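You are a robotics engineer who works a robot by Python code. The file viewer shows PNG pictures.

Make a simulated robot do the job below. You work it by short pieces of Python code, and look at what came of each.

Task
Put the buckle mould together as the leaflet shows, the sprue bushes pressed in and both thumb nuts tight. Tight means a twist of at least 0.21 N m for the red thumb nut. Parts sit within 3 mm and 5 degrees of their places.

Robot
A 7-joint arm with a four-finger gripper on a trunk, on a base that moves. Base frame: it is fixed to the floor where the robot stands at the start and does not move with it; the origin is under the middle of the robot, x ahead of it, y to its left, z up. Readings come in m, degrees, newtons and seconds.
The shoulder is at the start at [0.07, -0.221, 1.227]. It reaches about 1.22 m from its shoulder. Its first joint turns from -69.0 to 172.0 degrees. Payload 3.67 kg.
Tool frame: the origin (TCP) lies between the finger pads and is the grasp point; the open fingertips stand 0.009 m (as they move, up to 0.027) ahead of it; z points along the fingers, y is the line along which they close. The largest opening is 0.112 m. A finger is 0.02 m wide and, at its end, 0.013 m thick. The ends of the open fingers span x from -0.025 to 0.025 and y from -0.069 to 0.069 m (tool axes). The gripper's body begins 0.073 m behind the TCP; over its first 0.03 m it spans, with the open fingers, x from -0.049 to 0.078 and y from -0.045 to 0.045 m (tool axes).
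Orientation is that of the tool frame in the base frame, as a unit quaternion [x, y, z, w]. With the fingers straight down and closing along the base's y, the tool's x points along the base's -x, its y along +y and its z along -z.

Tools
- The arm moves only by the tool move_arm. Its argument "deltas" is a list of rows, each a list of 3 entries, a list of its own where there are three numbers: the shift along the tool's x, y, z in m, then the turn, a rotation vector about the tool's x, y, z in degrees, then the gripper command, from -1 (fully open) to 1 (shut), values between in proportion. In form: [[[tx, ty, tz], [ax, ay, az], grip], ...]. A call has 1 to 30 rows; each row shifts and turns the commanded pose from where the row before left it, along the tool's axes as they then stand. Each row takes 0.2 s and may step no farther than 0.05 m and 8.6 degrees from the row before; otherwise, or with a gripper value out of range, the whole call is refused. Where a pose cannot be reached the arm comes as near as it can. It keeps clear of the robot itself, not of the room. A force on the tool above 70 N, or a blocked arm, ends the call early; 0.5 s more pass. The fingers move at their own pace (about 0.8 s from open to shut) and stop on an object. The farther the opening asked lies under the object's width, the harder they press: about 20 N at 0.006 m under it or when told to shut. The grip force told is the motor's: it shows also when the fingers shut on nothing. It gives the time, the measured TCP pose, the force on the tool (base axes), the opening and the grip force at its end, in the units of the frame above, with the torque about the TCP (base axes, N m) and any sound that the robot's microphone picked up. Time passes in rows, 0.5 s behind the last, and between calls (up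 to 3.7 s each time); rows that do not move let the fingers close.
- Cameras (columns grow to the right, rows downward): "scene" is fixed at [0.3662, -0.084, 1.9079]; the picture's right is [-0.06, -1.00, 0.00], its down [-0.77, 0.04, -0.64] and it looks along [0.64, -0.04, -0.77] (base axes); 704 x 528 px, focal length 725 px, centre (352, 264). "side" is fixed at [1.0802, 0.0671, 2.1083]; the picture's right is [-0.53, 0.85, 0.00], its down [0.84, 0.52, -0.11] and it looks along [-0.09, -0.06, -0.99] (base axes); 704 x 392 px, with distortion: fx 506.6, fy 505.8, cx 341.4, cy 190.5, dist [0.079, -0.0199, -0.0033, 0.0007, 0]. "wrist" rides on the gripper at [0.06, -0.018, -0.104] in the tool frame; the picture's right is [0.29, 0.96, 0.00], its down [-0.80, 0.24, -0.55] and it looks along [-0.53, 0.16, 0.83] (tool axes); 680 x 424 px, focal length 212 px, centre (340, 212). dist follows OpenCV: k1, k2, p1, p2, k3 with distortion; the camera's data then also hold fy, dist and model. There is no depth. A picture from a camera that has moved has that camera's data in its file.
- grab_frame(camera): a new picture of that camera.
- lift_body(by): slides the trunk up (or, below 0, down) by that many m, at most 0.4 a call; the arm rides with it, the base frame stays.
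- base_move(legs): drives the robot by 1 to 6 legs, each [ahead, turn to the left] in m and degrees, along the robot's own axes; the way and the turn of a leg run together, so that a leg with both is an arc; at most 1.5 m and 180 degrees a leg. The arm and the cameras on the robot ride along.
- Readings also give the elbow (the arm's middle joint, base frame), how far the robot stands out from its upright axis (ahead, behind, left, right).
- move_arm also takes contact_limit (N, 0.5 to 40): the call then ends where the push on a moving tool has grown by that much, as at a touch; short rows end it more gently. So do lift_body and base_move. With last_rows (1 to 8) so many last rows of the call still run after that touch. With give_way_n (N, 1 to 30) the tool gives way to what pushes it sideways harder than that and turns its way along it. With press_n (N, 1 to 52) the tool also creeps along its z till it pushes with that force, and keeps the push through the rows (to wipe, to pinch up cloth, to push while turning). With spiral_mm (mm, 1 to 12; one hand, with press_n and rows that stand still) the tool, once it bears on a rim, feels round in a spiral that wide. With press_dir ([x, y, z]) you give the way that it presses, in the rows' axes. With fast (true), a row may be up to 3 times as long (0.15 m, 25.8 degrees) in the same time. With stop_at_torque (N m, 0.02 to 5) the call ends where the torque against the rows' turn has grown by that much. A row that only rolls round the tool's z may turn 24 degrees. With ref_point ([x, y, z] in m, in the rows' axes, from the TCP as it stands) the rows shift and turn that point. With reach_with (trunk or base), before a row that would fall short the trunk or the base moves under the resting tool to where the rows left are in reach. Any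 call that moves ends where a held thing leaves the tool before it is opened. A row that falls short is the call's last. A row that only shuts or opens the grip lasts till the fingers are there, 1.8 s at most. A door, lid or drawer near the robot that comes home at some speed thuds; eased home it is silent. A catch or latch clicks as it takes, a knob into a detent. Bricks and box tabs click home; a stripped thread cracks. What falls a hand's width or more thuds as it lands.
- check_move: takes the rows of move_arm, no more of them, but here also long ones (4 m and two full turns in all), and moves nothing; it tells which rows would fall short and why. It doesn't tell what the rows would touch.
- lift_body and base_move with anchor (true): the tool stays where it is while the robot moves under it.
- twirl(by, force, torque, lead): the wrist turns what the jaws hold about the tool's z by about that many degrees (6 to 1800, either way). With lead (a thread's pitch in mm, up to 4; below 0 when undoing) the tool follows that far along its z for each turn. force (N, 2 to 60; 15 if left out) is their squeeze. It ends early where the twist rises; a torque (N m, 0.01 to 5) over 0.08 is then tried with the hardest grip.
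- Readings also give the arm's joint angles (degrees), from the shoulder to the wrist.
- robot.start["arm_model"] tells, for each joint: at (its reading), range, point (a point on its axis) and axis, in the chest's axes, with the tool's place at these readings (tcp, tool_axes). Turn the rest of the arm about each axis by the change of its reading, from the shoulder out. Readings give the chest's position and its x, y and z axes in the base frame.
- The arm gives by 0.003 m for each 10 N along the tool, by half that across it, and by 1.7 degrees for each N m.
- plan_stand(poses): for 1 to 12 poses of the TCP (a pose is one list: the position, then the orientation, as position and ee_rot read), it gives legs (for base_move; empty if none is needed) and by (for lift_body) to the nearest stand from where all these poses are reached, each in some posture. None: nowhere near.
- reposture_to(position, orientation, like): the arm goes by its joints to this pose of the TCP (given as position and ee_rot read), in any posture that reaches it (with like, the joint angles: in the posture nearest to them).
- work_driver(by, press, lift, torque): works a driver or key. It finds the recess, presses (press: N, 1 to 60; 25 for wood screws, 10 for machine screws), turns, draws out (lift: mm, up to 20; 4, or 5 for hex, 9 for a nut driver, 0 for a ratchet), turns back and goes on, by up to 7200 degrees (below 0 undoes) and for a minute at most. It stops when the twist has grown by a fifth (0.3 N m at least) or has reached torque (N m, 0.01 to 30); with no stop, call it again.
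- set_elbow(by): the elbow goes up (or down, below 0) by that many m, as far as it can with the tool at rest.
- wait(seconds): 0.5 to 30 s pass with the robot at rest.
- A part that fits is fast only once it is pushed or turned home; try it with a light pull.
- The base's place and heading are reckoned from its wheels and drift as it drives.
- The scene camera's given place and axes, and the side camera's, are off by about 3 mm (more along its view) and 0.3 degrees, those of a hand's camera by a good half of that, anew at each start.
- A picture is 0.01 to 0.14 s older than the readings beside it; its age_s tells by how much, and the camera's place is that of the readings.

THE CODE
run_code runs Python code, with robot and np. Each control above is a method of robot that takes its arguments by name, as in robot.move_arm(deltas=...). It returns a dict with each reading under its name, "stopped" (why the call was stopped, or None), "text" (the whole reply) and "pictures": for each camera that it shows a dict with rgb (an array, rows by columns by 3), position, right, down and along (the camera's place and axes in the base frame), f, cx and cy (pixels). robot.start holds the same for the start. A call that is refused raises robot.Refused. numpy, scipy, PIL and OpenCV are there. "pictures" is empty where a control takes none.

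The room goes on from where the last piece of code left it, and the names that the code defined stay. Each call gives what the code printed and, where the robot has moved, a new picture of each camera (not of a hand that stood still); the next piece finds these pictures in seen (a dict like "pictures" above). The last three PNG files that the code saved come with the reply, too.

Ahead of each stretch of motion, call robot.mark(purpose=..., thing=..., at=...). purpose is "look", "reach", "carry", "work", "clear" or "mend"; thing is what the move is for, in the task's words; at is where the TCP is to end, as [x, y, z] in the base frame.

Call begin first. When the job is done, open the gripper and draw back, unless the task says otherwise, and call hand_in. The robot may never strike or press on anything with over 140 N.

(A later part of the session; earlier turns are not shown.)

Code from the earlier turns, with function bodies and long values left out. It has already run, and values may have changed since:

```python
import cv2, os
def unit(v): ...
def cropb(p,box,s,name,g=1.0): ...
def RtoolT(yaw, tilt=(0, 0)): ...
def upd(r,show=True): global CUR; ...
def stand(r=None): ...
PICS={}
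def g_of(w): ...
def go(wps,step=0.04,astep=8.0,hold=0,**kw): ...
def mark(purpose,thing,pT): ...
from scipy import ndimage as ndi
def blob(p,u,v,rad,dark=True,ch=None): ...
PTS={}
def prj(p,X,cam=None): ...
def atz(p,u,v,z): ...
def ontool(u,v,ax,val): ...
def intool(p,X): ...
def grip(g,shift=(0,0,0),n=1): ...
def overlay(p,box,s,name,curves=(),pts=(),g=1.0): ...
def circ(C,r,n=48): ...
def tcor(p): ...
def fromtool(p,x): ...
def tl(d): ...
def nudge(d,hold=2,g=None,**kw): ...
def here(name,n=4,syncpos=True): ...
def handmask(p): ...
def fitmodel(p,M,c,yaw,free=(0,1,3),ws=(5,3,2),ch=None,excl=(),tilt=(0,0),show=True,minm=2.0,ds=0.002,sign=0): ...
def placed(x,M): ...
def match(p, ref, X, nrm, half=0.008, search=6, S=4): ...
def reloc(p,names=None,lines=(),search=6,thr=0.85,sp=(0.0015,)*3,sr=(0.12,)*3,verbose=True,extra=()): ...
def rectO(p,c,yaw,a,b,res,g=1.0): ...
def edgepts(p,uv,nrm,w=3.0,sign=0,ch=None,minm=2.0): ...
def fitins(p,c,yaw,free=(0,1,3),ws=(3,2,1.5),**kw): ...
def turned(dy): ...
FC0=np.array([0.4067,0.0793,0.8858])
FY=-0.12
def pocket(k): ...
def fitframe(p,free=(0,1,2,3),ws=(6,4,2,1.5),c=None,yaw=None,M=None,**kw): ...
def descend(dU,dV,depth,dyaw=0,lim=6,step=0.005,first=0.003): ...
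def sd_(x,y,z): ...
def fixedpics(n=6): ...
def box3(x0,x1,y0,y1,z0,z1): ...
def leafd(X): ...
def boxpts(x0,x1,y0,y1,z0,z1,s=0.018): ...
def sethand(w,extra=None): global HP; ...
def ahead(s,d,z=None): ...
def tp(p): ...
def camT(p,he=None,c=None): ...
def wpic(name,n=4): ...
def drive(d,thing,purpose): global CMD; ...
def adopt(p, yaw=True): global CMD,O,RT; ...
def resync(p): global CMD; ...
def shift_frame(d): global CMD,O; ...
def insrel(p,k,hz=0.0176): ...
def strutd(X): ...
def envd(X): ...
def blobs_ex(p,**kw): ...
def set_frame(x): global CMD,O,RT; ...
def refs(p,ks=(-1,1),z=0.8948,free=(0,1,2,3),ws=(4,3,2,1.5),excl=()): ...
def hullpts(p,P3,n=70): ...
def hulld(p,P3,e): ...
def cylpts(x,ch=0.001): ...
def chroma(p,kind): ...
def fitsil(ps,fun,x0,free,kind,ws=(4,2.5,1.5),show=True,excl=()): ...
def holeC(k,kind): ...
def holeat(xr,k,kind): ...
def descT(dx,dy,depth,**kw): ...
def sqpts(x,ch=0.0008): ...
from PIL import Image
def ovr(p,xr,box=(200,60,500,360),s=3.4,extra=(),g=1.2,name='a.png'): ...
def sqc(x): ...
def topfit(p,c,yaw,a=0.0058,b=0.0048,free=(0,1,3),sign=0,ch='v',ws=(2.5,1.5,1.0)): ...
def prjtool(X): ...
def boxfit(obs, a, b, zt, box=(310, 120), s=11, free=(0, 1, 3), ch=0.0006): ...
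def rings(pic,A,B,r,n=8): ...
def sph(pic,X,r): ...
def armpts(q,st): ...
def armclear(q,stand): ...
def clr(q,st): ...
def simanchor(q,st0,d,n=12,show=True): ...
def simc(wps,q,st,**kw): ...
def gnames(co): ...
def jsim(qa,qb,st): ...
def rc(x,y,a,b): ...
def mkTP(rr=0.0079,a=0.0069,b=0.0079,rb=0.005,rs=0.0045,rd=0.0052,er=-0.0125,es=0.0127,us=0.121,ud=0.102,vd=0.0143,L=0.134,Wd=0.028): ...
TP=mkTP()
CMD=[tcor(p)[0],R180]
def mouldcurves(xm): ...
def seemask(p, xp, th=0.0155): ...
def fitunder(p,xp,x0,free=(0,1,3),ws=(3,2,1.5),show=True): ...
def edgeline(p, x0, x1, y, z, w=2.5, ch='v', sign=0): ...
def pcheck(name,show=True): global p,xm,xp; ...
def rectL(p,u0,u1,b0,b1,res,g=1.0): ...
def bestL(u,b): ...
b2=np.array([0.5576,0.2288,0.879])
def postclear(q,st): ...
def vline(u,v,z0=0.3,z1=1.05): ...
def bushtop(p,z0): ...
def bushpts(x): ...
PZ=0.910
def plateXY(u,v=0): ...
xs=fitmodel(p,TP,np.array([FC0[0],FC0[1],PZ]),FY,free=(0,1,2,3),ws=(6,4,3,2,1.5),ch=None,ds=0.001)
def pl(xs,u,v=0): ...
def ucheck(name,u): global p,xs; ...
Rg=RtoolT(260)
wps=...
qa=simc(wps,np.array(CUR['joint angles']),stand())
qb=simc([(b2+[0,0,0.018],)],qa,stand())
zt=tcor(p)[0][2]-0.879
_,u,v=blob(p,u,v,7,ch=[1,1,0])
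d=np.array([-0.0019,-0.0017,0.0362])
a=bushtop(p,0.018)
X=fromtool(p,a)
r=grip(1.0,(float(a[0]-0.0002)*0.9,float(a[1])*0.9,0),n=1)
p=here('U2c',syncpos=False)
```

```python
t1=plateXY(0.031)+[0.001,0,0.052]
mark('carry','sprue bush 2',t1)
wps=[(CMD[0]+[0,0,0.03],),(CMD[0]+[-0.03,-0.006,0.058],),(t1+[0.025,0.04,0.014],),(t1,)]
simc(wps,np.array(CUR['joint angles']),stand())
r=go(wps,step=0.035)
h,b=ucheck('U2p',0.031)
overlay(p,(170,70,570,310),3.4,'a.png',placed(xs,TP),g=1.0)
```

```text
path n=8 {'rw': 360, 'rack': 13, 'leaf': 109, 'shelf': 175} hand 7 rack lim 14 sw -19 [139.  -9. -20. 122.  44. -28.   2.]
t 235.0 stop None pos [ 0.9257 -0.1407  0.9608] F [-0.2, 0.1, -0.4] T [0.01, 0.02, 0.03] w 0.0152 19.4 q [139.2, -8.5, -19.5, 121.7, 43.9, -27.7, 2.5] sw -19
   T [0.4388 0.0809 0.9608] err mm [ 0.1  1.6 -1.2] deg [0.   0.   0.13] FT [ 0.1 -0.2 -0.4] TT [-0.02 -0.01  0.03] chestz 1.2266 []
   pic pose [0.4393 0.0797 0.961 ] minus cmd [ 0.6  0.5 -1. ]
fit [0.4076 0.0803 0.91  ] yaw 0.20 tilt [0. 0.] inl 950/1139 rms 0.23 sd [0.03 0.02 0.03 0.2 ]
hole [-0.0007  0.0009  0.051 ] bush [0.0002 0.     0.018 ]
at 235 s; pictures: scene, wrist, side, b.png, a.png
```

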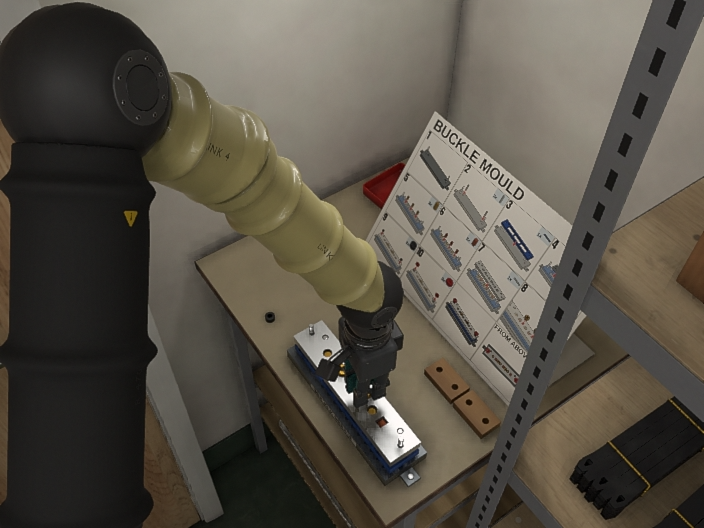

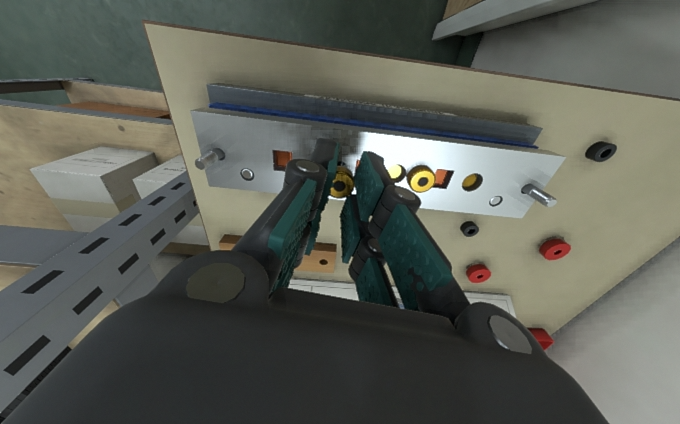

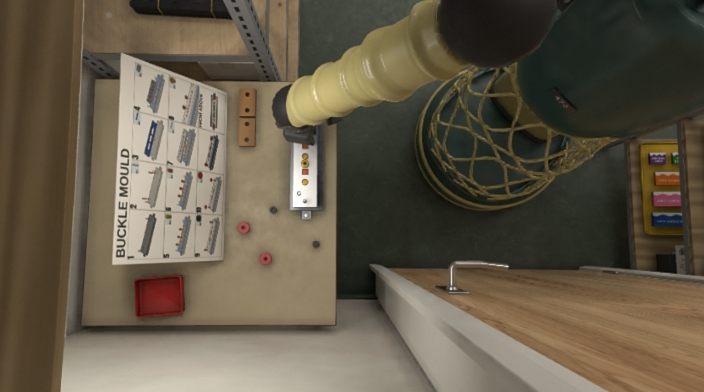

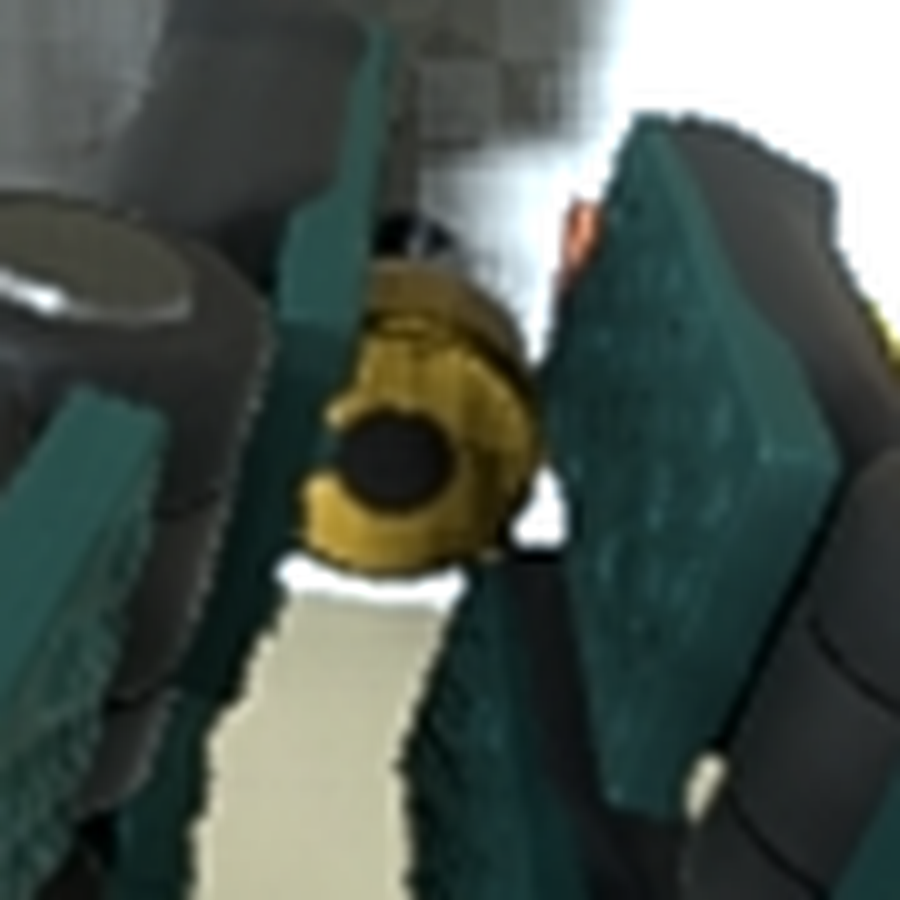

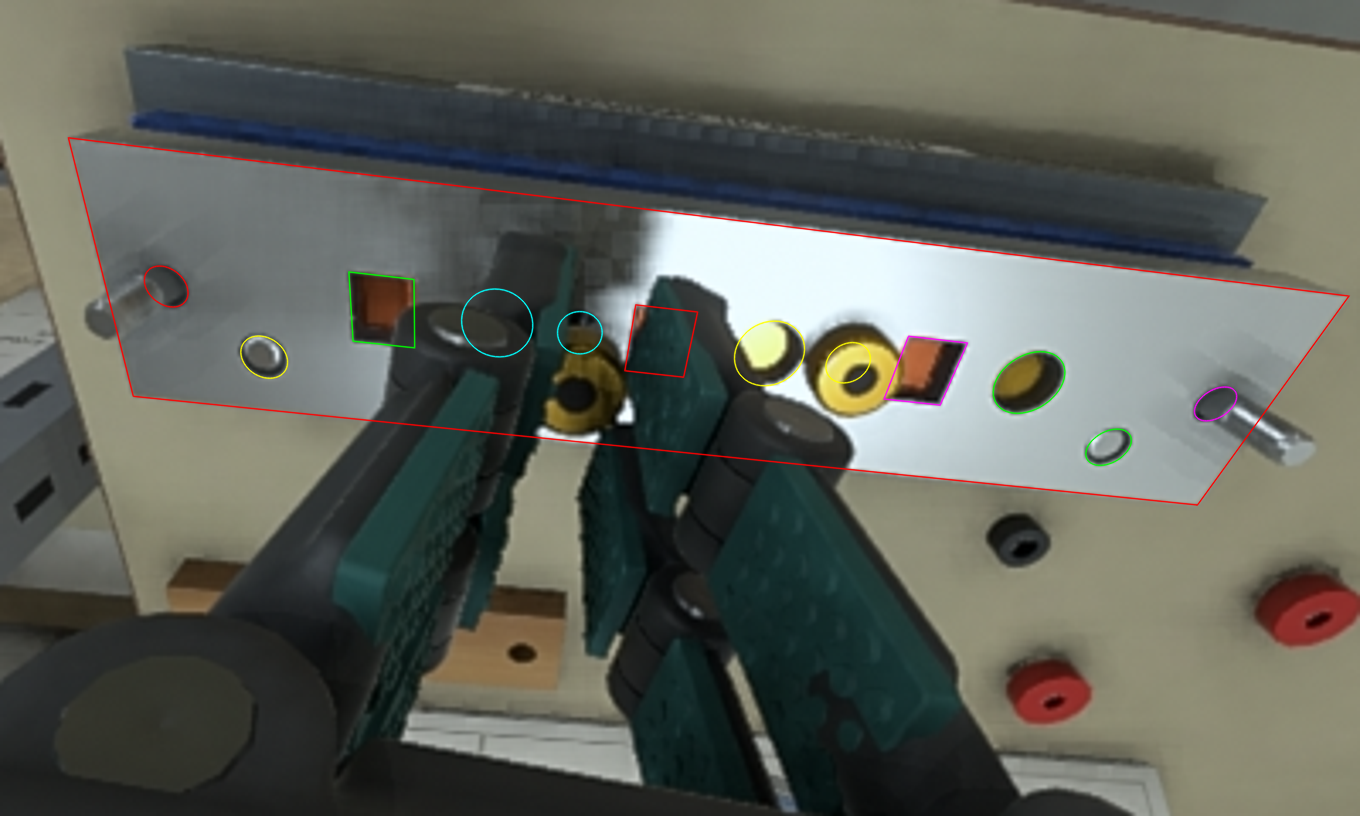

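```python
mark('work','sprue bush 2',tl([-0.0003,0.0006,0.0225]))
r=descT(-0.0003,0.0006,0.0275,lim=16,first=0.002,step=0.004)
h,b=ucheck('U2i',0.031)
```

```text
t 236.8 stop None pos [ 0.9254 -0.1399  0.9382] F [-2.3, -0.1, 15.7] T [-0.01, 0.06, 0.01] w 0.0152 20.2 q [137.2, -6.9, -18.3, 121.3, 44.5, -25.0, 1.8] sw -17
   T [0.4386 0.08   0.9382] err mm [0.4 0.4 3.7] deg [0.1  0.05 0.13] FT [ 2.  -1.2 15.7] TT [-0.02 -0.06  0.01] chestz 1.2279 ['heard: snap']
   went down 22.6 mm
   pic pose [0.4386 0.079  0.9393] minus cmd [ 0.5 -0.6  4.8]
fit [0.4072 0.0796 0.9106] yaw -0.12 tilt [0. 0.] inl 919/1123 rms 0.23 sd [0.02 0.02 0.03 0.19]
hole [-0.0004  0.0005  0.0287] bush [0.0002 0.     0.018 ]
at 237 s; pictures: scene, wrist, side, b.png
```

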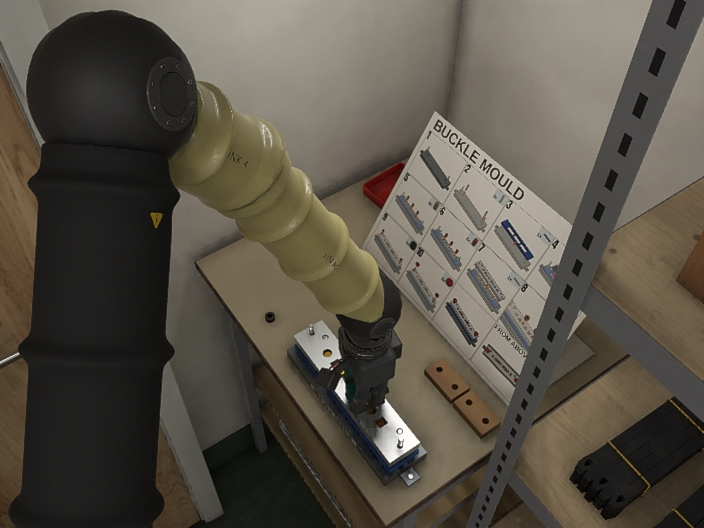

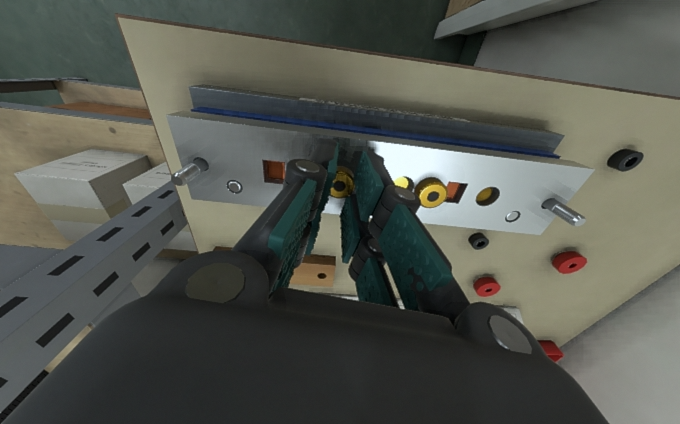

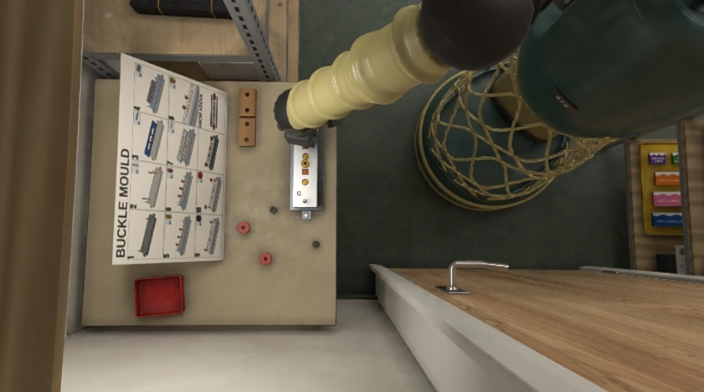

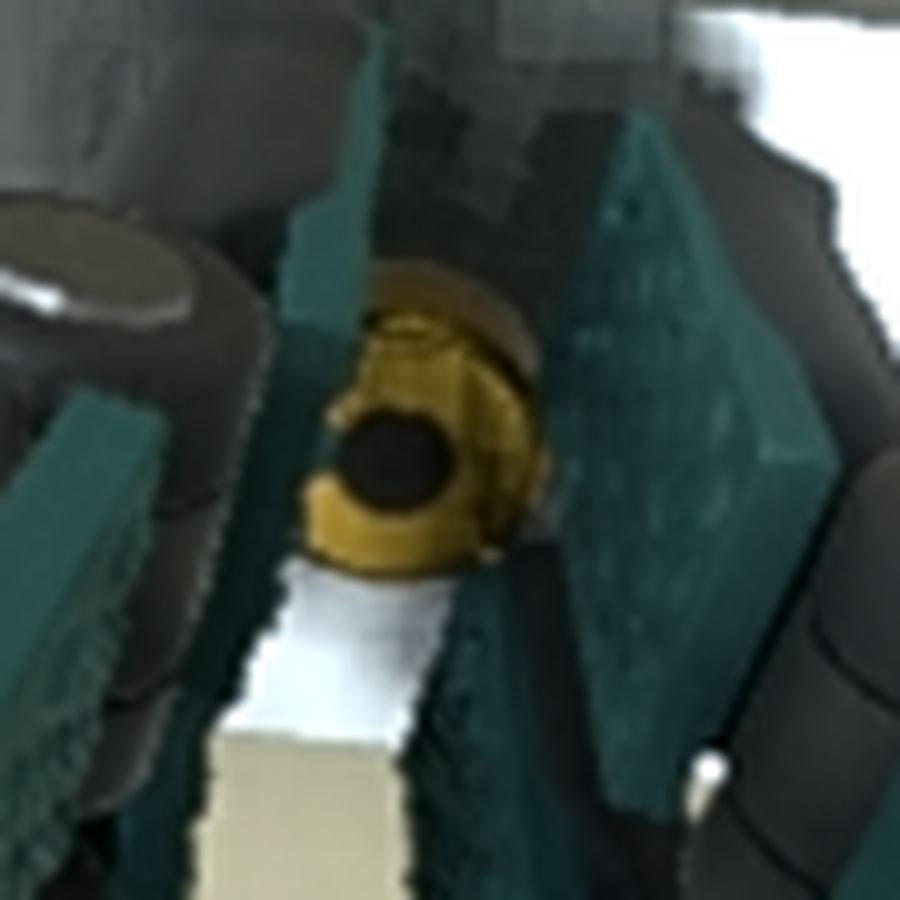

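```python
r=nudge([0.0003,0.0001,-0.0064],hold=2)
h,b=ucheck('U2k',0.031)
def bestP(X,minv=5):
    out=[]
    for n_,pp in PICS.items():
        if 'rd' not in pp: continue
        cam=camT(pp); dd=(X-cam[0])@cam[1][2]
        if dd<0.02: continue
        uv=prj(pp,X)[0]
        if not(15<uv[0]<665 and 15<uv[1]<410) or handmask(pp)[int(uv[1]),int(uv[0])]: continue
        out.append((round(float(dd),3),n_,uv.round(0).tolist()))
    return sorted(out)[:minv]
for nm,X in (('sp1',PTS['sp1']),('sp2',PTS['sp2']),('nut1',PTS['nut1']),('nut2',PTS['nut2']),('studR',np.array([0.528,0.079,0.925])),('studL',np.array([0.2865,0.0796,0.925]))): print(nm,X.round(4),bestP(X))
cropb(PICS['C1g'],(570,115,680,190),11,'a.png',1.1)
```

```text
t 237.5 stop None pos [ 0.9255 -0.14    0.9382] F [-0.5, 0.9, -1.1] T [-0.01, -0.02, 0.0] w 0.0152 20.0 q [137.4, -7.0, -18.3, 121.4, 44.4, -25.2, 1.9] sw -17
   T [0.4386 0.0802 0.9382] err mm [ 0.5  0.8 -2.7] deg [-0.1  -0.05  0.13] FT [-0.1 -1.  -1.1] TT [0.02 0.01 0.  ] chestz 1.2276 ['mean force: [-0.19, 0.45, -2.07]']
   pic pose [0.4385 0.0792 0.9394] minus cmd [ 0.5 -0.1 -1.5]
fit [0.4071 0.0797 0.9107] yaw -0.07 tilt [0. 0.] inl 930/1123 rms 0.22 sd [0.03 0.02 0.03 0.19]
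hole [-0.0004  0.0005  0.0287] bush [0.0002 0.     0.018 ]
sp1 [0.2686 0.1612 0.8624] [(0.132, 'I2i', [500.0, 88.0]), (0.148, 'D1c', [612.0, 125.0]), (0.148, 'D1g', [613.0, 126.0]), (0.152, 'I2p', [478.0, 92.0]), (0.154, 'D2g', [658.0, 141.0])]
sp2 [0.1832 0.0551 0.8623] [(0.103, 'C2g', [256.0, 24.0]), (0.105, 'C2c', [262.0, 33.0]), (0.137, 'S3c', [257.0, 144.0]), (0.137, 'S3g', [260.0, 142.0]), (0.141, 'D1p', [501.0, 25.0])]
nut1 [0.1489 0.1775 0.8673] [(0.103, 'Bg', [173.0, 105.0]), (0.125, 'S1c', [468.0, 120.0]), (0.126, 'S1g', [469.0, 120.0]), (0.143, 'Bh', [215.0, 85.0]), (0.149, 'C2g', [408.0, 195.0])]
nut2 [0.2247 0.2329 0.8674] [(0.12, 'Bg', [37.0, 163.0]), (0.136, 'I2p', [621.0, 55.0]), (0.155, 'C3i', [600.0, 138.0]), (0.159, 'Bh', [109.0, 131.0]), (0.174, 'C3p', [576.0, 132.0])]
studR [0.528 0.079 0.925] [(0.073, 'C1c', [627.0, 154.0]), (0.073, 'C1g', [624.0, 155.0]), (0.077, 'I1i', [389.0, 88.0]), (0.093, 'tmp', [368.0, 138.0]), (0.095, 'I1p', [375.0, 82.0])]
studL [0.2865 0.0796 0.925 ] [(0.076, 'I2i', [386.0, 80.0]), (0.078, 'C2i', [611.0, 47.0]), (0.087, 'C3i', [410.0, 91.0]), (0.09, 'C2g', [56.0, 218.0]), (0.092, 'C2c', [67.0, 224.0])]
at 238 s; pictures: scene, wrist, side, b.png, a.png
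```

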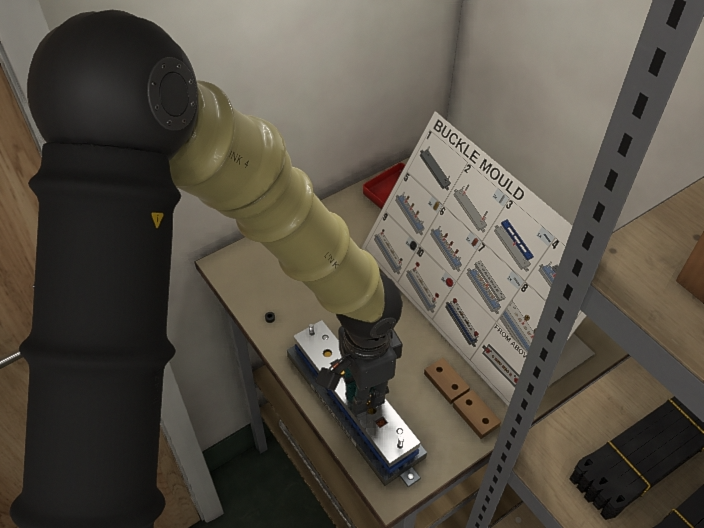

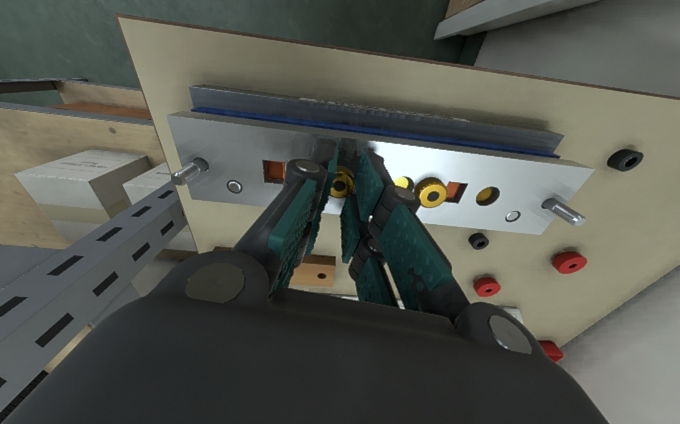

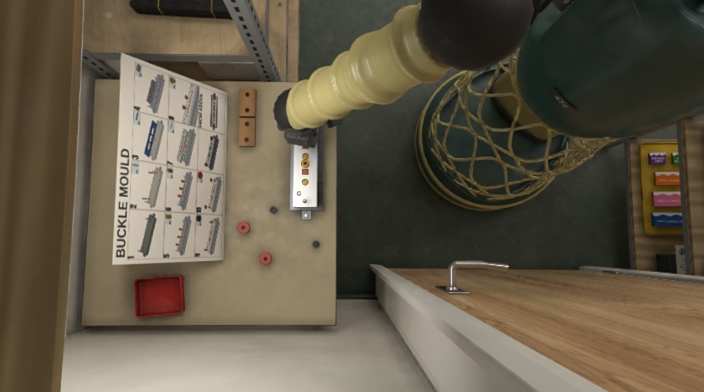

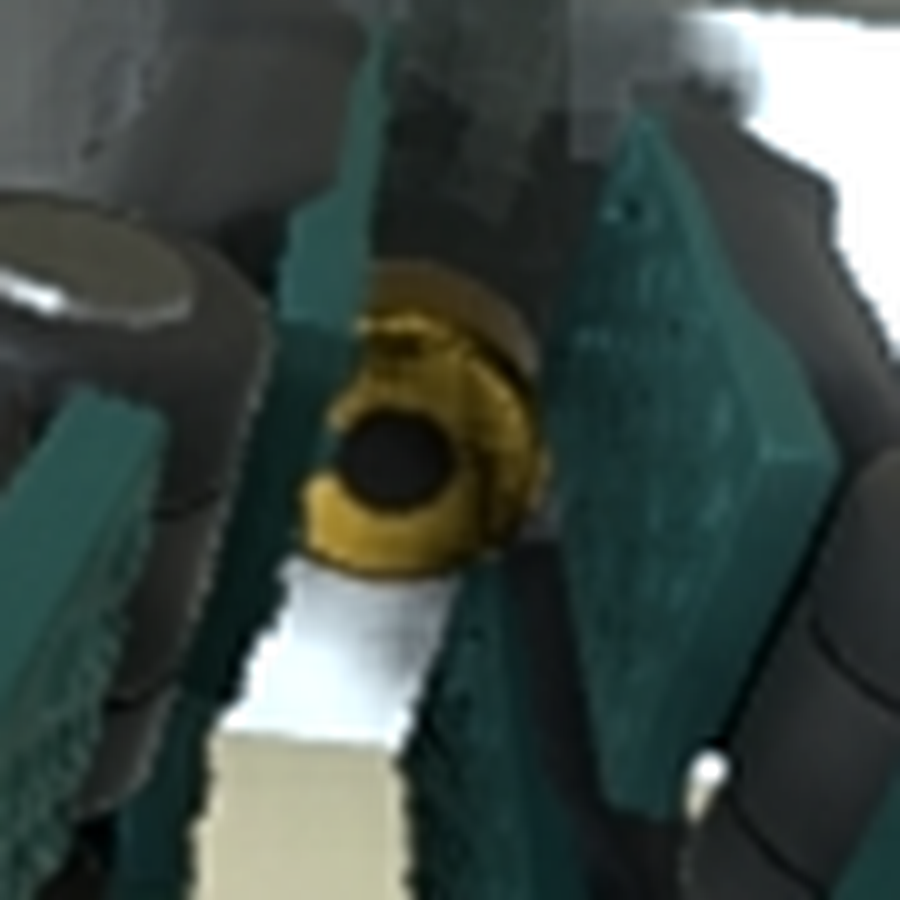

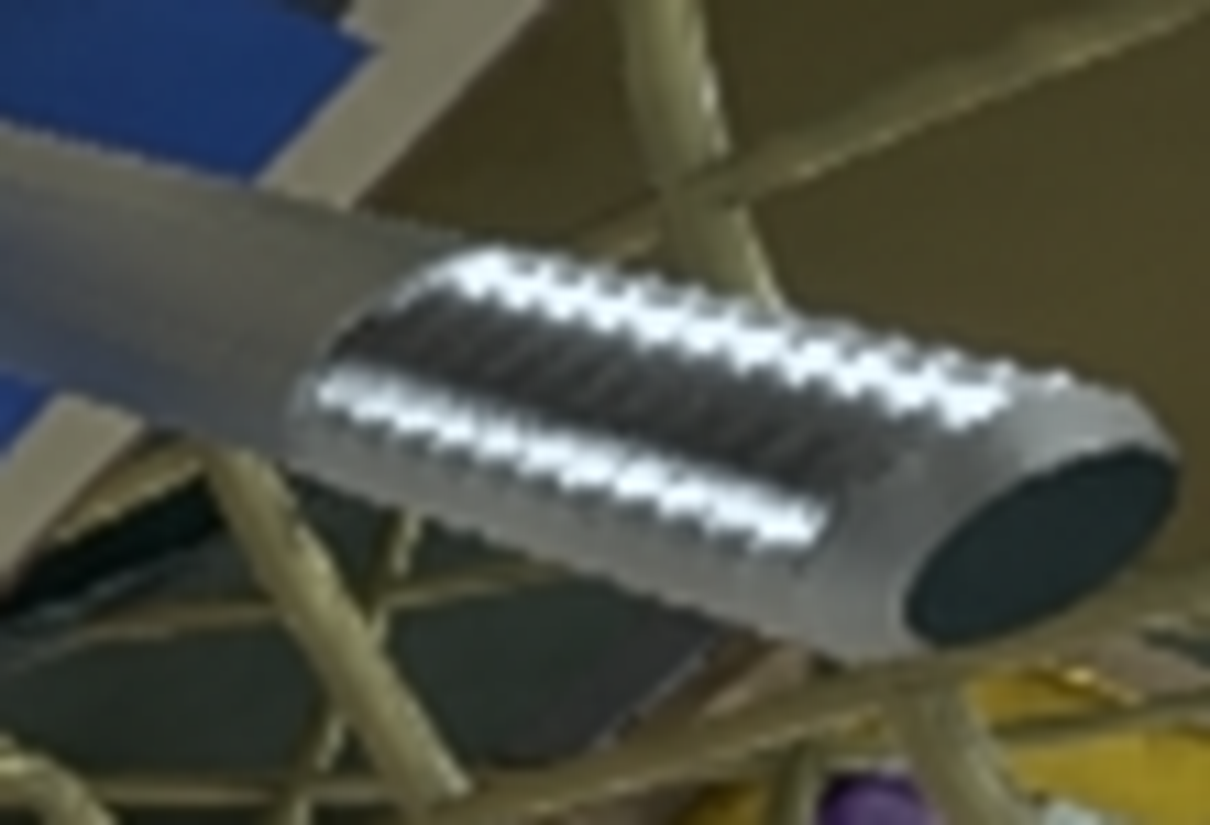

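```python
pp=PICS['C1g']
# stud axis from its tip centre
tip=atz(pp,570+1042/11-.5,115+545/11-.5,0.9325); print(tip.round(4))
o=camT(pp)[0]; n=unit((o-tip)*[1,1,0]); s_=np.cross([0,0,1],n)
zs=np.arange(0.910,0.935,0.00003); th=np.radians(np.arange(-80,80,0.5))
X=(tip*[1,1,0]+0.0039*(np.cos(th)[:,None,None]*n+np.sin(th)[:,None,None]*s_)+zs[None,:,None]*np.array([0,0,1])).reshape(-1,3); uv=prj(pp,X).reshape(len(th),len(zs),2).astype(np.float32)
im=cv2.remap(pp['rgbf'].astype(np.float32),uv[...,0],uv[...,1],cv2.INTER_CUBIC); Image.fromarray(np.uint8(np.clip(im,0,255))).save('a.png')
g=im.mean(2)[:,(zs>0.918)&(zs<0.929)]; g=g-ndi.gaussian_filter1d(g,40,axis=1); F=np.abs(np.fft.rfft(g*np.hanning(g.shape[1]),8192,axis=1)).mean(0); fr=np.fft.rfftfreq(8192,0.03); k=np.argsort(F[(fr>0.3)])[::-1][:1]; print('pitch',1/fr[fr>0.3][k])
ims=[]
for nm,X0,rad,h_ in (('C2g','sp2',0.009,0.0105),('S3g','sp2',0.009,0.0105),('I2i','sp1',0.009,0.0105),('Bg','nut1',0.015,0.0155),('S1g','nut1',0.015,0.0155),('Bg','nut2',0.015,0.0155)):
    pp=PICS[nm]; X=PTS[X0]; kind='dark' if X0[0]=='s' else 'cu'
    print(nm,X0,end=' '); xx=fitsil([pp],lambda x:cylpts(x,0.0003),[X[0],X[1],0.852+h_,0.852,rad],(0,1,2,4),kind,ws=(6,4,2.5,1.5))
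    u,v=prj(pp,X)[0]; R_=int(rad/0.009*26); overlay(pp,(int(u)-R_,int(v)-R_,int(u)+R_,int(v)+R_),200/R_,'t.png',[circ(xx[:3],xx[4]),circ([xx[0],xx[1],xx[3]],xx[4]),circ(xx[:3],0.0045)],g=1.5); ims.append(np.array(Image.open('t.png').resize((400,400))))
Image.fromarray(np.vstack([np.hstack(ims[:3]),np.hstack(ims[3:])])).save('b.png')
```

```text
[0.5289 0.0744 0.9325]
pitch [1.3072]
C2g sp2 sil [0.1849 0.057  0.8623 0.852  0.0089] n 70 inl 65 sd [0.08 0.09 0.51 0.07]
S3g sp2 sil [0.1841 0.0532 0.8619 0.852  0.0089] n 70 inl 70 sd [0.12 0.07 0.45 0.08]
I2i sp1 sil [0.2685 0.1621 0.862  0.852  0.0089] n 70 inl 70 sd [0.05 0.13 0.31 0.08]
Bg nut1 sil [0.1522 0.1791 0.8622 0.852  0.0152] n 70 inl 65 sd [0.15 0.1  0.37 0.11]
S1g nut1 sil [0.1462 0.1739 0.8618 0.852  0.0153] n 70 inl 67 sd [0.1  0.19 0.52 0.14]
Bg nut2 sil [0.2309 0.2371 0.8625 0.852  0.0149] n 70 inl 66 sd [0.15 0.1  0.17 0.09]
at 238 s; pictures: a.png, t.png, b.png
```

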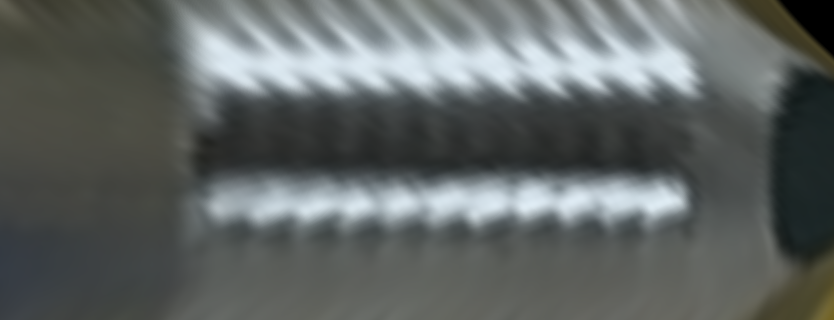

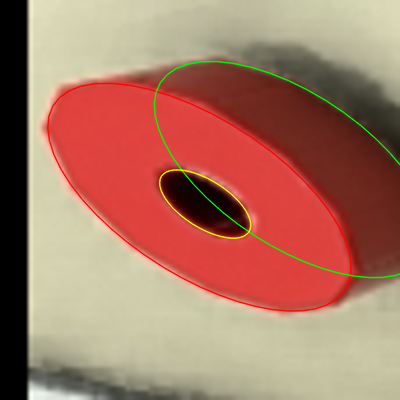

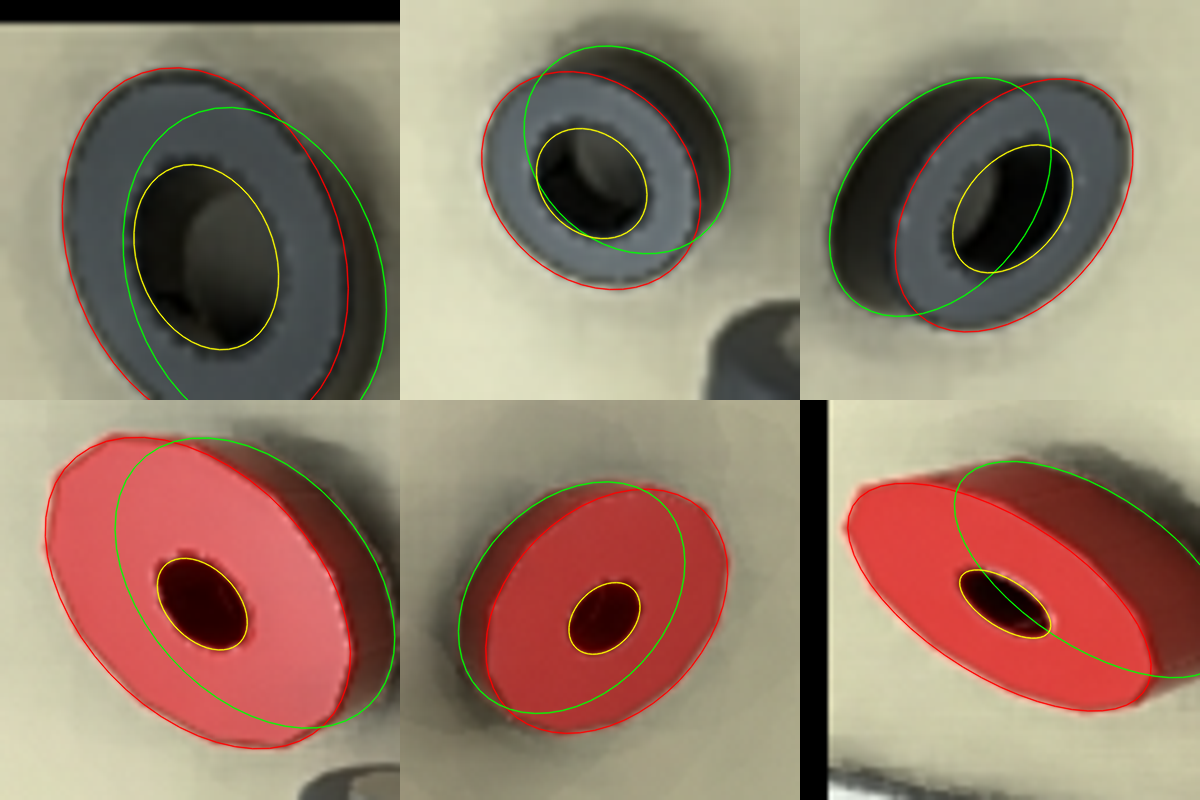

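```python
def tipz(nm,u0,uv):
    pp=PICS[nm]; xs_=fitmodel(pp,TP,np.array([FC0[0],FC0[1],PZ]),FY,free=(0,1,2,3),ws=(5,3,2,1.5),ch=None,ds=0.001,show=False)
    B=pl(xs_,u0); cs=[circ(B+[0,0,z],0.003) for z in (0.021,0.024,0.027)]
    u,v=prj(pp,B+[0,0,0.015])[0]; overlay(pp,(int(u)-35,int(v)-25,int(u)+35,int(v)+25),10,'t.png',cs+[circ(B,0.0045)],g=1.1); return np.array(Image.open('t.png'))
Image.fromarray(np.vstack([np.hstack([tipz('U2i',0.1215,0),tipz('U2i',-0.1215,0)]),np.hstack([tipz('U1i',0.1215,0),tipz('U1i',-0.1215,0)])])).save('a.png')
Image.fromarray(rectL(PICS[bestL(0.19,0.085)[0][1]],0.11,0.215,0.02,0.10,0.0001,1.3)).save('b.png'); print(bestL(0.19,0.085))
sF=stand(); qc=np.array(CUR['joint angles']); sp1=PTS['sp1'].copy(); sp2=PTS['sp2'].copy(); SL=plateXY(-0.1215); SR=plateXY(0.1215)
for yw in (260,280):
    Rg=RtoolT(yw)
    qa=simc([(CMD[0]+[0,0,0.025],),(np.array([0.40,0.11,0.97]),),(sp1+[0.015,-0.005,0.075],Rg),(sp1+[0,0,0.018],)],qc,sF)
    qa=simc([(sp1+[0,0,0.06],),(np.array([0.33,0.15,0.96]),),(SR+[-0.02,0.01,0.066],),(SR+[0,0,0.028],)],qa,sF)
    qa=simc([(SR+[0,0,0.06],),(sp2+[0.05,0,0.11],),(sp2+[0,0,0.06],),(sp2+[0,0,0.018],)],qa,sF)
    qa=simc([(sp2+[0,0,0.06],),(SL+[-0.03,0,0.066],),(SL+[0,0,0.028],)],qa,sF); print()
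```

```text
[(18.9, 'I1g'), (14.9, 'I1h'), (12.7, 'I2p'), (12.0, 'I3p0')]
path n=8 {'rw': 429, 'rack': 148, 'leaf': 151, 'shelf': 270} hand 74 strut lim 7 sw -25 [122. -15. -20.  96.  44. -37.  17.]
path n=10 {'rw': 429, 'rack': 71, 'leaf': 160, 'shelf': 239} hand 64 rack lim 8 sw -13 [140.   2. -22. 127.  42. -19.  -6.]
path n=13 {'rw': 511, 'rack': 71, 'leaf': 242, 'shelf': 245} hand 64 rack lim -3 sw -27 [125. -26. -15.  98.  47. -37.  25.]
path n=6 {'rw': 511, 'rack': 294, 'leaf': 250, 'shelf': 322} hand 112 door lim -3 sw -25 [133. -19. -16. 108.  46. -35.  16.]

path n=8 {'rw': 429, 'rack': 148, 'leaf': 151, 'shelf': 268} hand 81 strut lim 11 sw -21 [123. -12. -17.  96.  37. -35.   2.]
path n=10 {'rw': 429, 'rack': 71, 'leaf': 160, 'shelf': 230} hand 60 rack lim 11 sw -10 [141.   4. -21. 127.  33. -17. -18.]
path n=13 {'rw': 511, 'rack': 71, 'leaf': 242, 'shelf': 237} hand 60 rack lim 0 sw -22 [126. -22. -11.  98.  41. -35.   9.]
path n=6 {'rw': 511, 'rack': 294, 'leaf': 250, 'shelf': 310} hand 127 door lim 0 sw -20 [133. -16. -13. 108.  39. -33.   1.]
at 238 s; pictures: t.png, a.png, b.png
```

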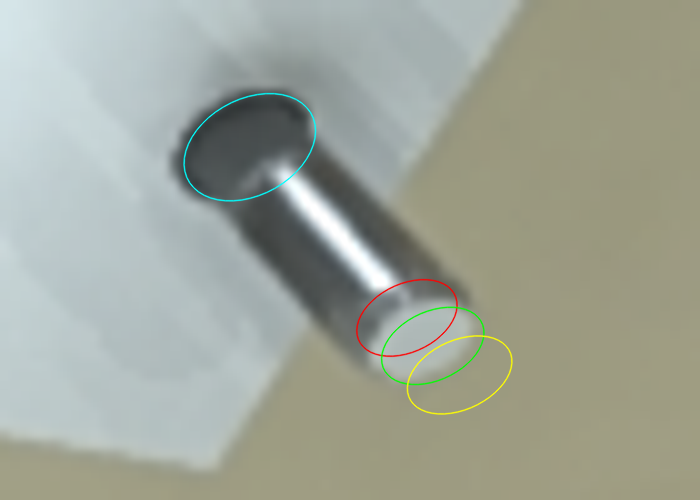

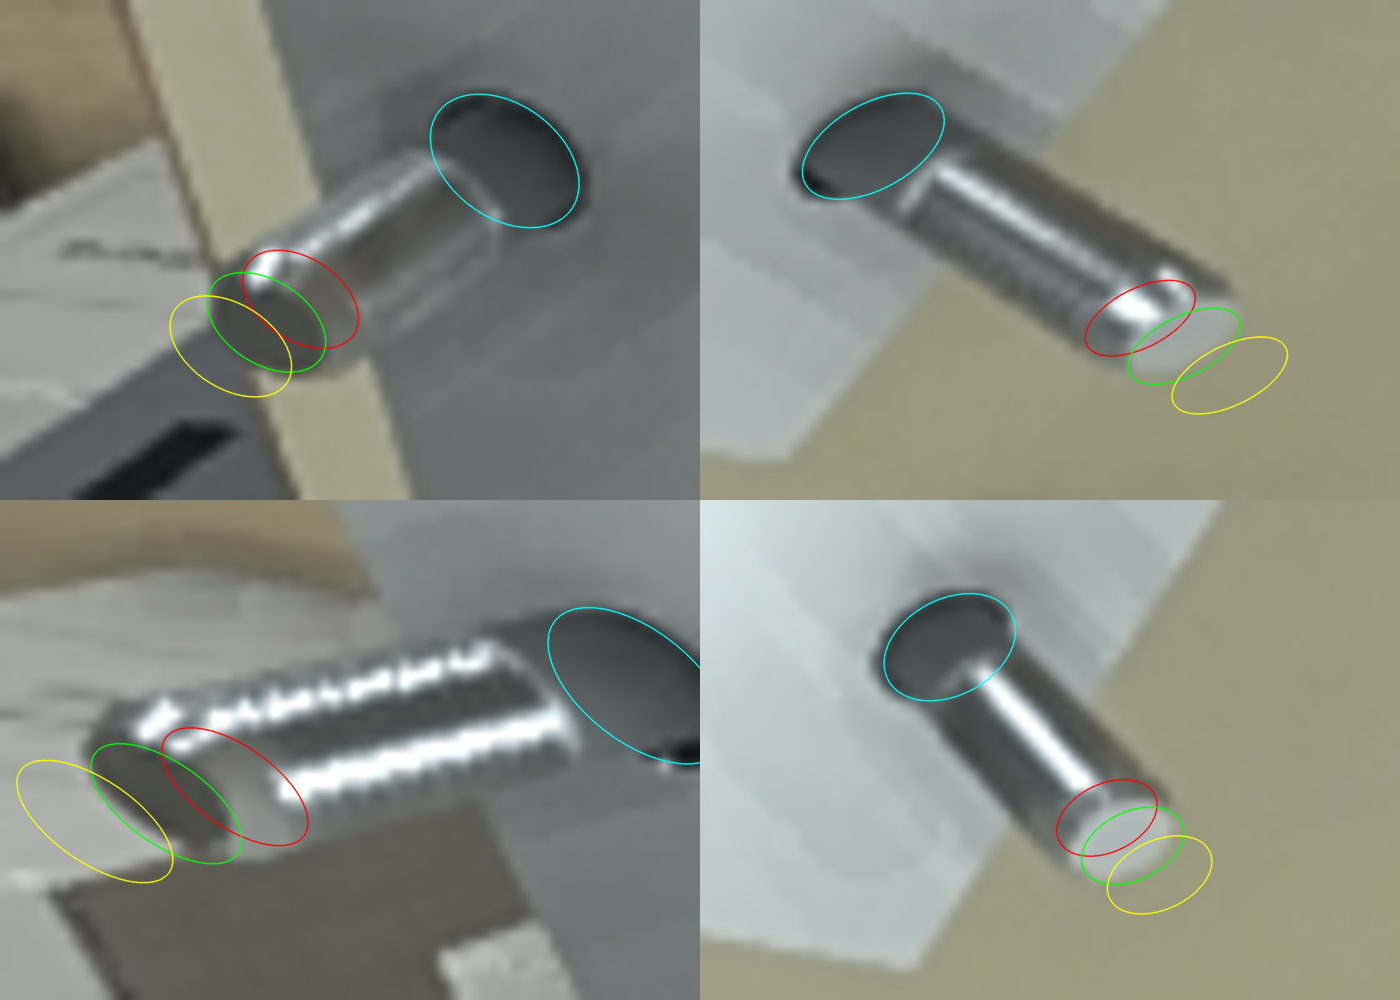

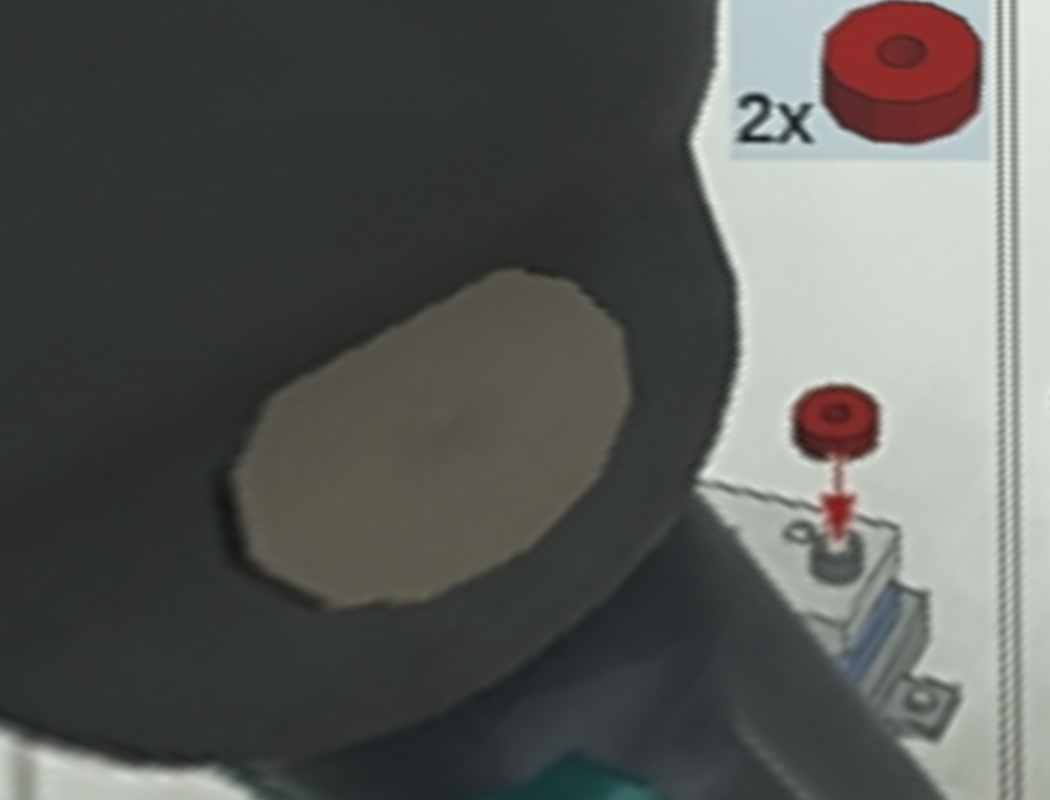

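```python
mark('clear','sprue bush 2',CMD[0]+[0,0,0.03])
r=grip(g_of(0.028),(0,0,0.0006),n=0)
Rg=RtoolT(300); qc=np.array(CUR['joint angles'])
wps=[(CMD[0]+[0,0,0.024],),(np.array([0.40,0.11,0.97]),RtoolT(270)),(sp1+[0.015,-0.005,0.075],Rg),(sp1+[0,0,0.056],)]
qa=simc(wps,qc,stand())
mark('reach','spacer 1',sp1+[0,0,0.018])
r=go(wps)
p=here('R1h',syncpos=False)
def ringfit(p,X,rad=0.0089,h_=0.010,kind='dark',free=(0,1),ws=(6,4,2.5,1.5),excl=()):
    xx=fitsil([p],lambda x:cylpts(x,0.0003),[X[0],X[1],X[2],X[2]-h_,rad],free,kind,ws=ws,excl=excl); a=intool(p,xx[:3]); print('in tool',a.round(4))
    overlay(p,(295,125,395,225),9,'a.png',[circ(xx[:3],xx[4]),circ([xx[0],xx[1],xx[3]],xx[4]),circ(xx[:3],0.0045)],g=1.4); return a
a=ringfit(p,np.array([sp1[0],sp1[1],0.862]))
```

```text
t 238.1 stop None pos [ 0.9263 -0.1394  0.9391] F [-0.1, -0.6, -0.7] T [0.0, 0.0, -0.01] w 0.0286 0.0 q [137.5, -7.0, -18.3, 121.4, 44.4, -25.3, 2.0] sw -17
   T [0.4376 0.0801 0.9391] err mm [-0.5  0.7 -1.2] deg [-0.1  -0.05  0.13] FT [ 0.4  0.5 -0.7] TT [ 0.    0.   -0.01] chestz 1.2278 []
path n=8 {'rw': 429, 'rack': 148, 'leaf': 170, 'shelf': 257} hand 85 leaf lim 14 sw -17 [127.  -9. -14.  97.  29. -36. -13.]
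t 240.2 stop None pos [ 1.1115 -0.1166  0.9154] F [0.0, -0.1, 0.3] T [0.04, -0.06, 0.0] w 0.0286 0.0 q [127.2, -9.6, -14.0, 96.6, 29.8, -35.7, -13.2] sw -17
   T [0.2694 0.161  0.9154] err mm [ 0.9 -0.2 -3. ] deg [-0.08 -0.08 -0.  ] FT [0.1 0.1 0.3] TT [-0.    0.07  0.  ] chestz 1.2281 []
   pic pose [0.2702 0.1601 0.9172] minus cmd [ 1.7 -1.1 -1.2]
sil [0.2684 0.161  0.862  0.852  0.0089] n 70 inl 64 sd [0.07 0.07]
in tool [-0.0019  0.0011  0.0552]
at 240 s; pictures: scene, wrist, side, a.png
```

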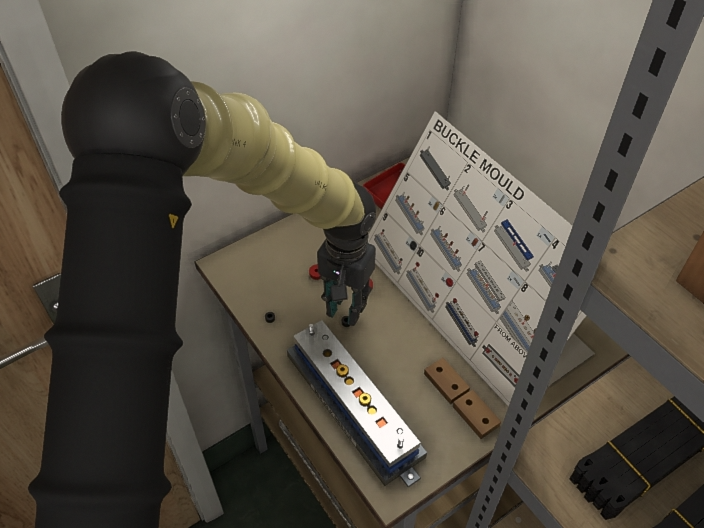

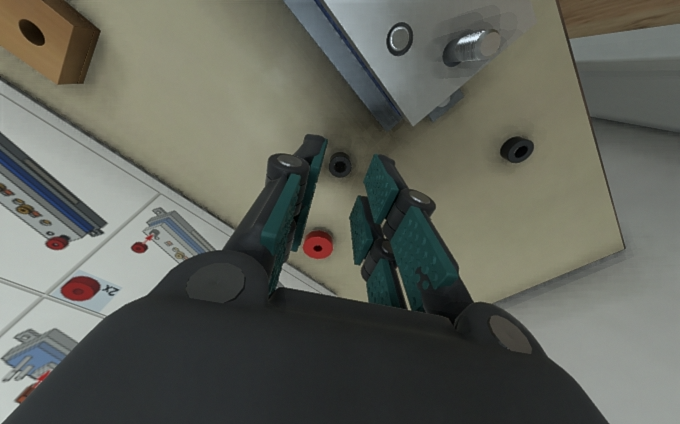

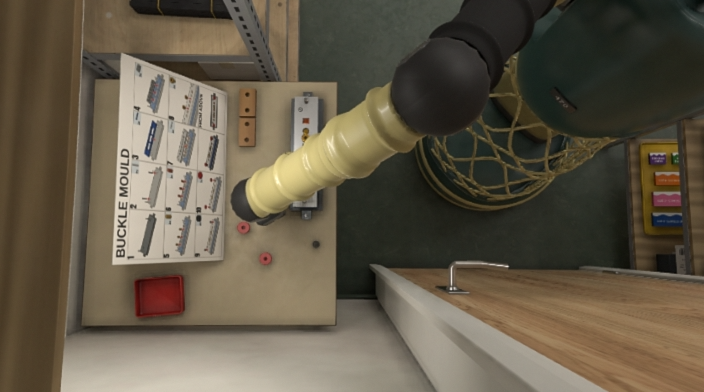

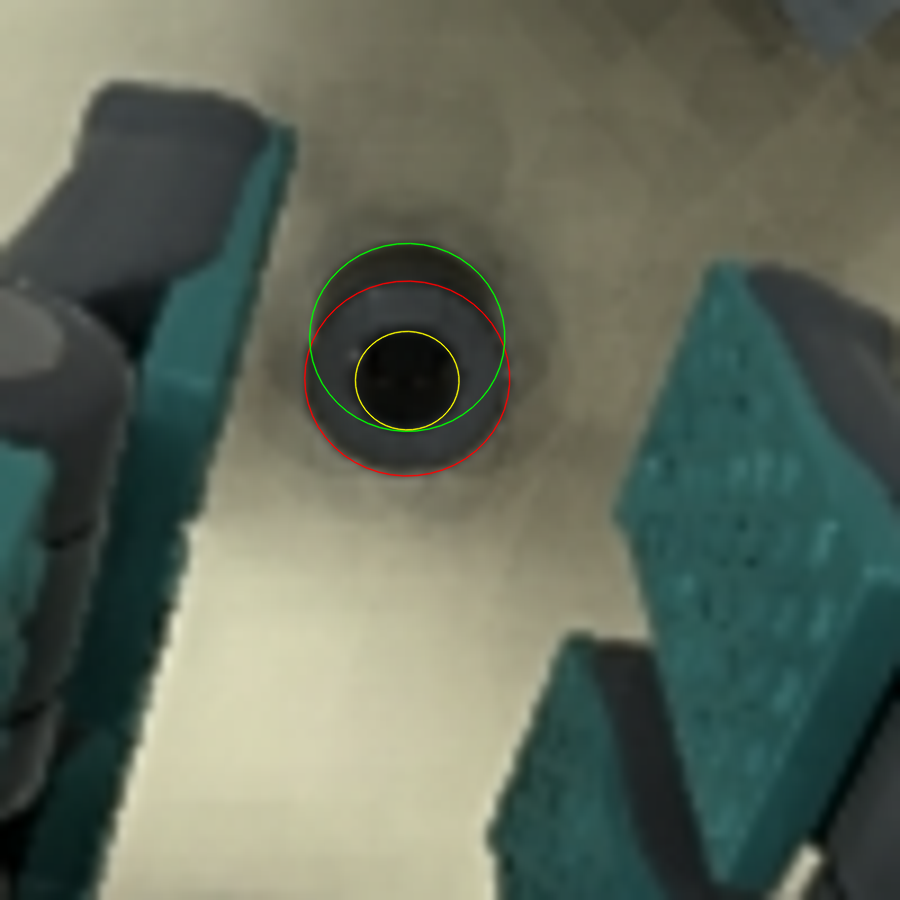

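```python
d=np.array([-0.0016,0.0009,0.036]); mark('reach','spacer 1',tl(d))
r=go([(tl([d[0],d[1],0.012]),),(tl(d),)],step=0.025)
p=here('R1g',syncpos=False)
a=ringfit(p,fromtool(p,[0,0,0.0187]),ws=(4,2.5,1.5))
assert np.hypot(a[0],a[1])<0.0018 and np.linalg.norm(r['force'])<3
r=grip(1.0,(float(a[0])*0.9,float(a[1])*0.9,0),n=1)
p=here('R1c',syncpos=False); cropb(p,(300,150,390,240),10,'b.png',1.8)
```

```text
t 241.1 stop None pos [ 1.1146 -0.1153  0.8825] F [0.1, 0.0, -0.8] T [-0.01, 0.0, -0.01] w 0.0286 0.0 q [124.0, -8.9, -13.3, 95.3, 30.0, -33.5, -13.0] sw -16
   T [0.2661 0.1616 0.8825] err mm [-0.9 -0.5  0.1] deg [-0.08  0.08 -0.  ] FT [-0.1  0.1 -0.8] TT [ 0.01 -0.01 -0.01] chestz 1.2281 []
   pic pose [0.2665 0.1609 0.8802] minus cmd [-0.5 -1.2 -2.2]
sil [0.2685 0.1607 0.8615 0.8515 0.0089] n 70 inl 56 sd [0.08 0.07]
in tool [ 0.0011 -0.0016  0.0187]
Traceback (most recent call last):
  File "code173", line 5, in <module>
    assert np.hypot(a[0],a[1])<0.0018 and np.linalg.norm(r['force'])<3
           ^^^^^^^^^^^^^^^^^^^^^^^^^^^^^^^^^^^^^^^^^^^^^^^^^^^^^^^^^^^
AssertionError
at 241 s; pictures: scene, wrist, side, a.png
```

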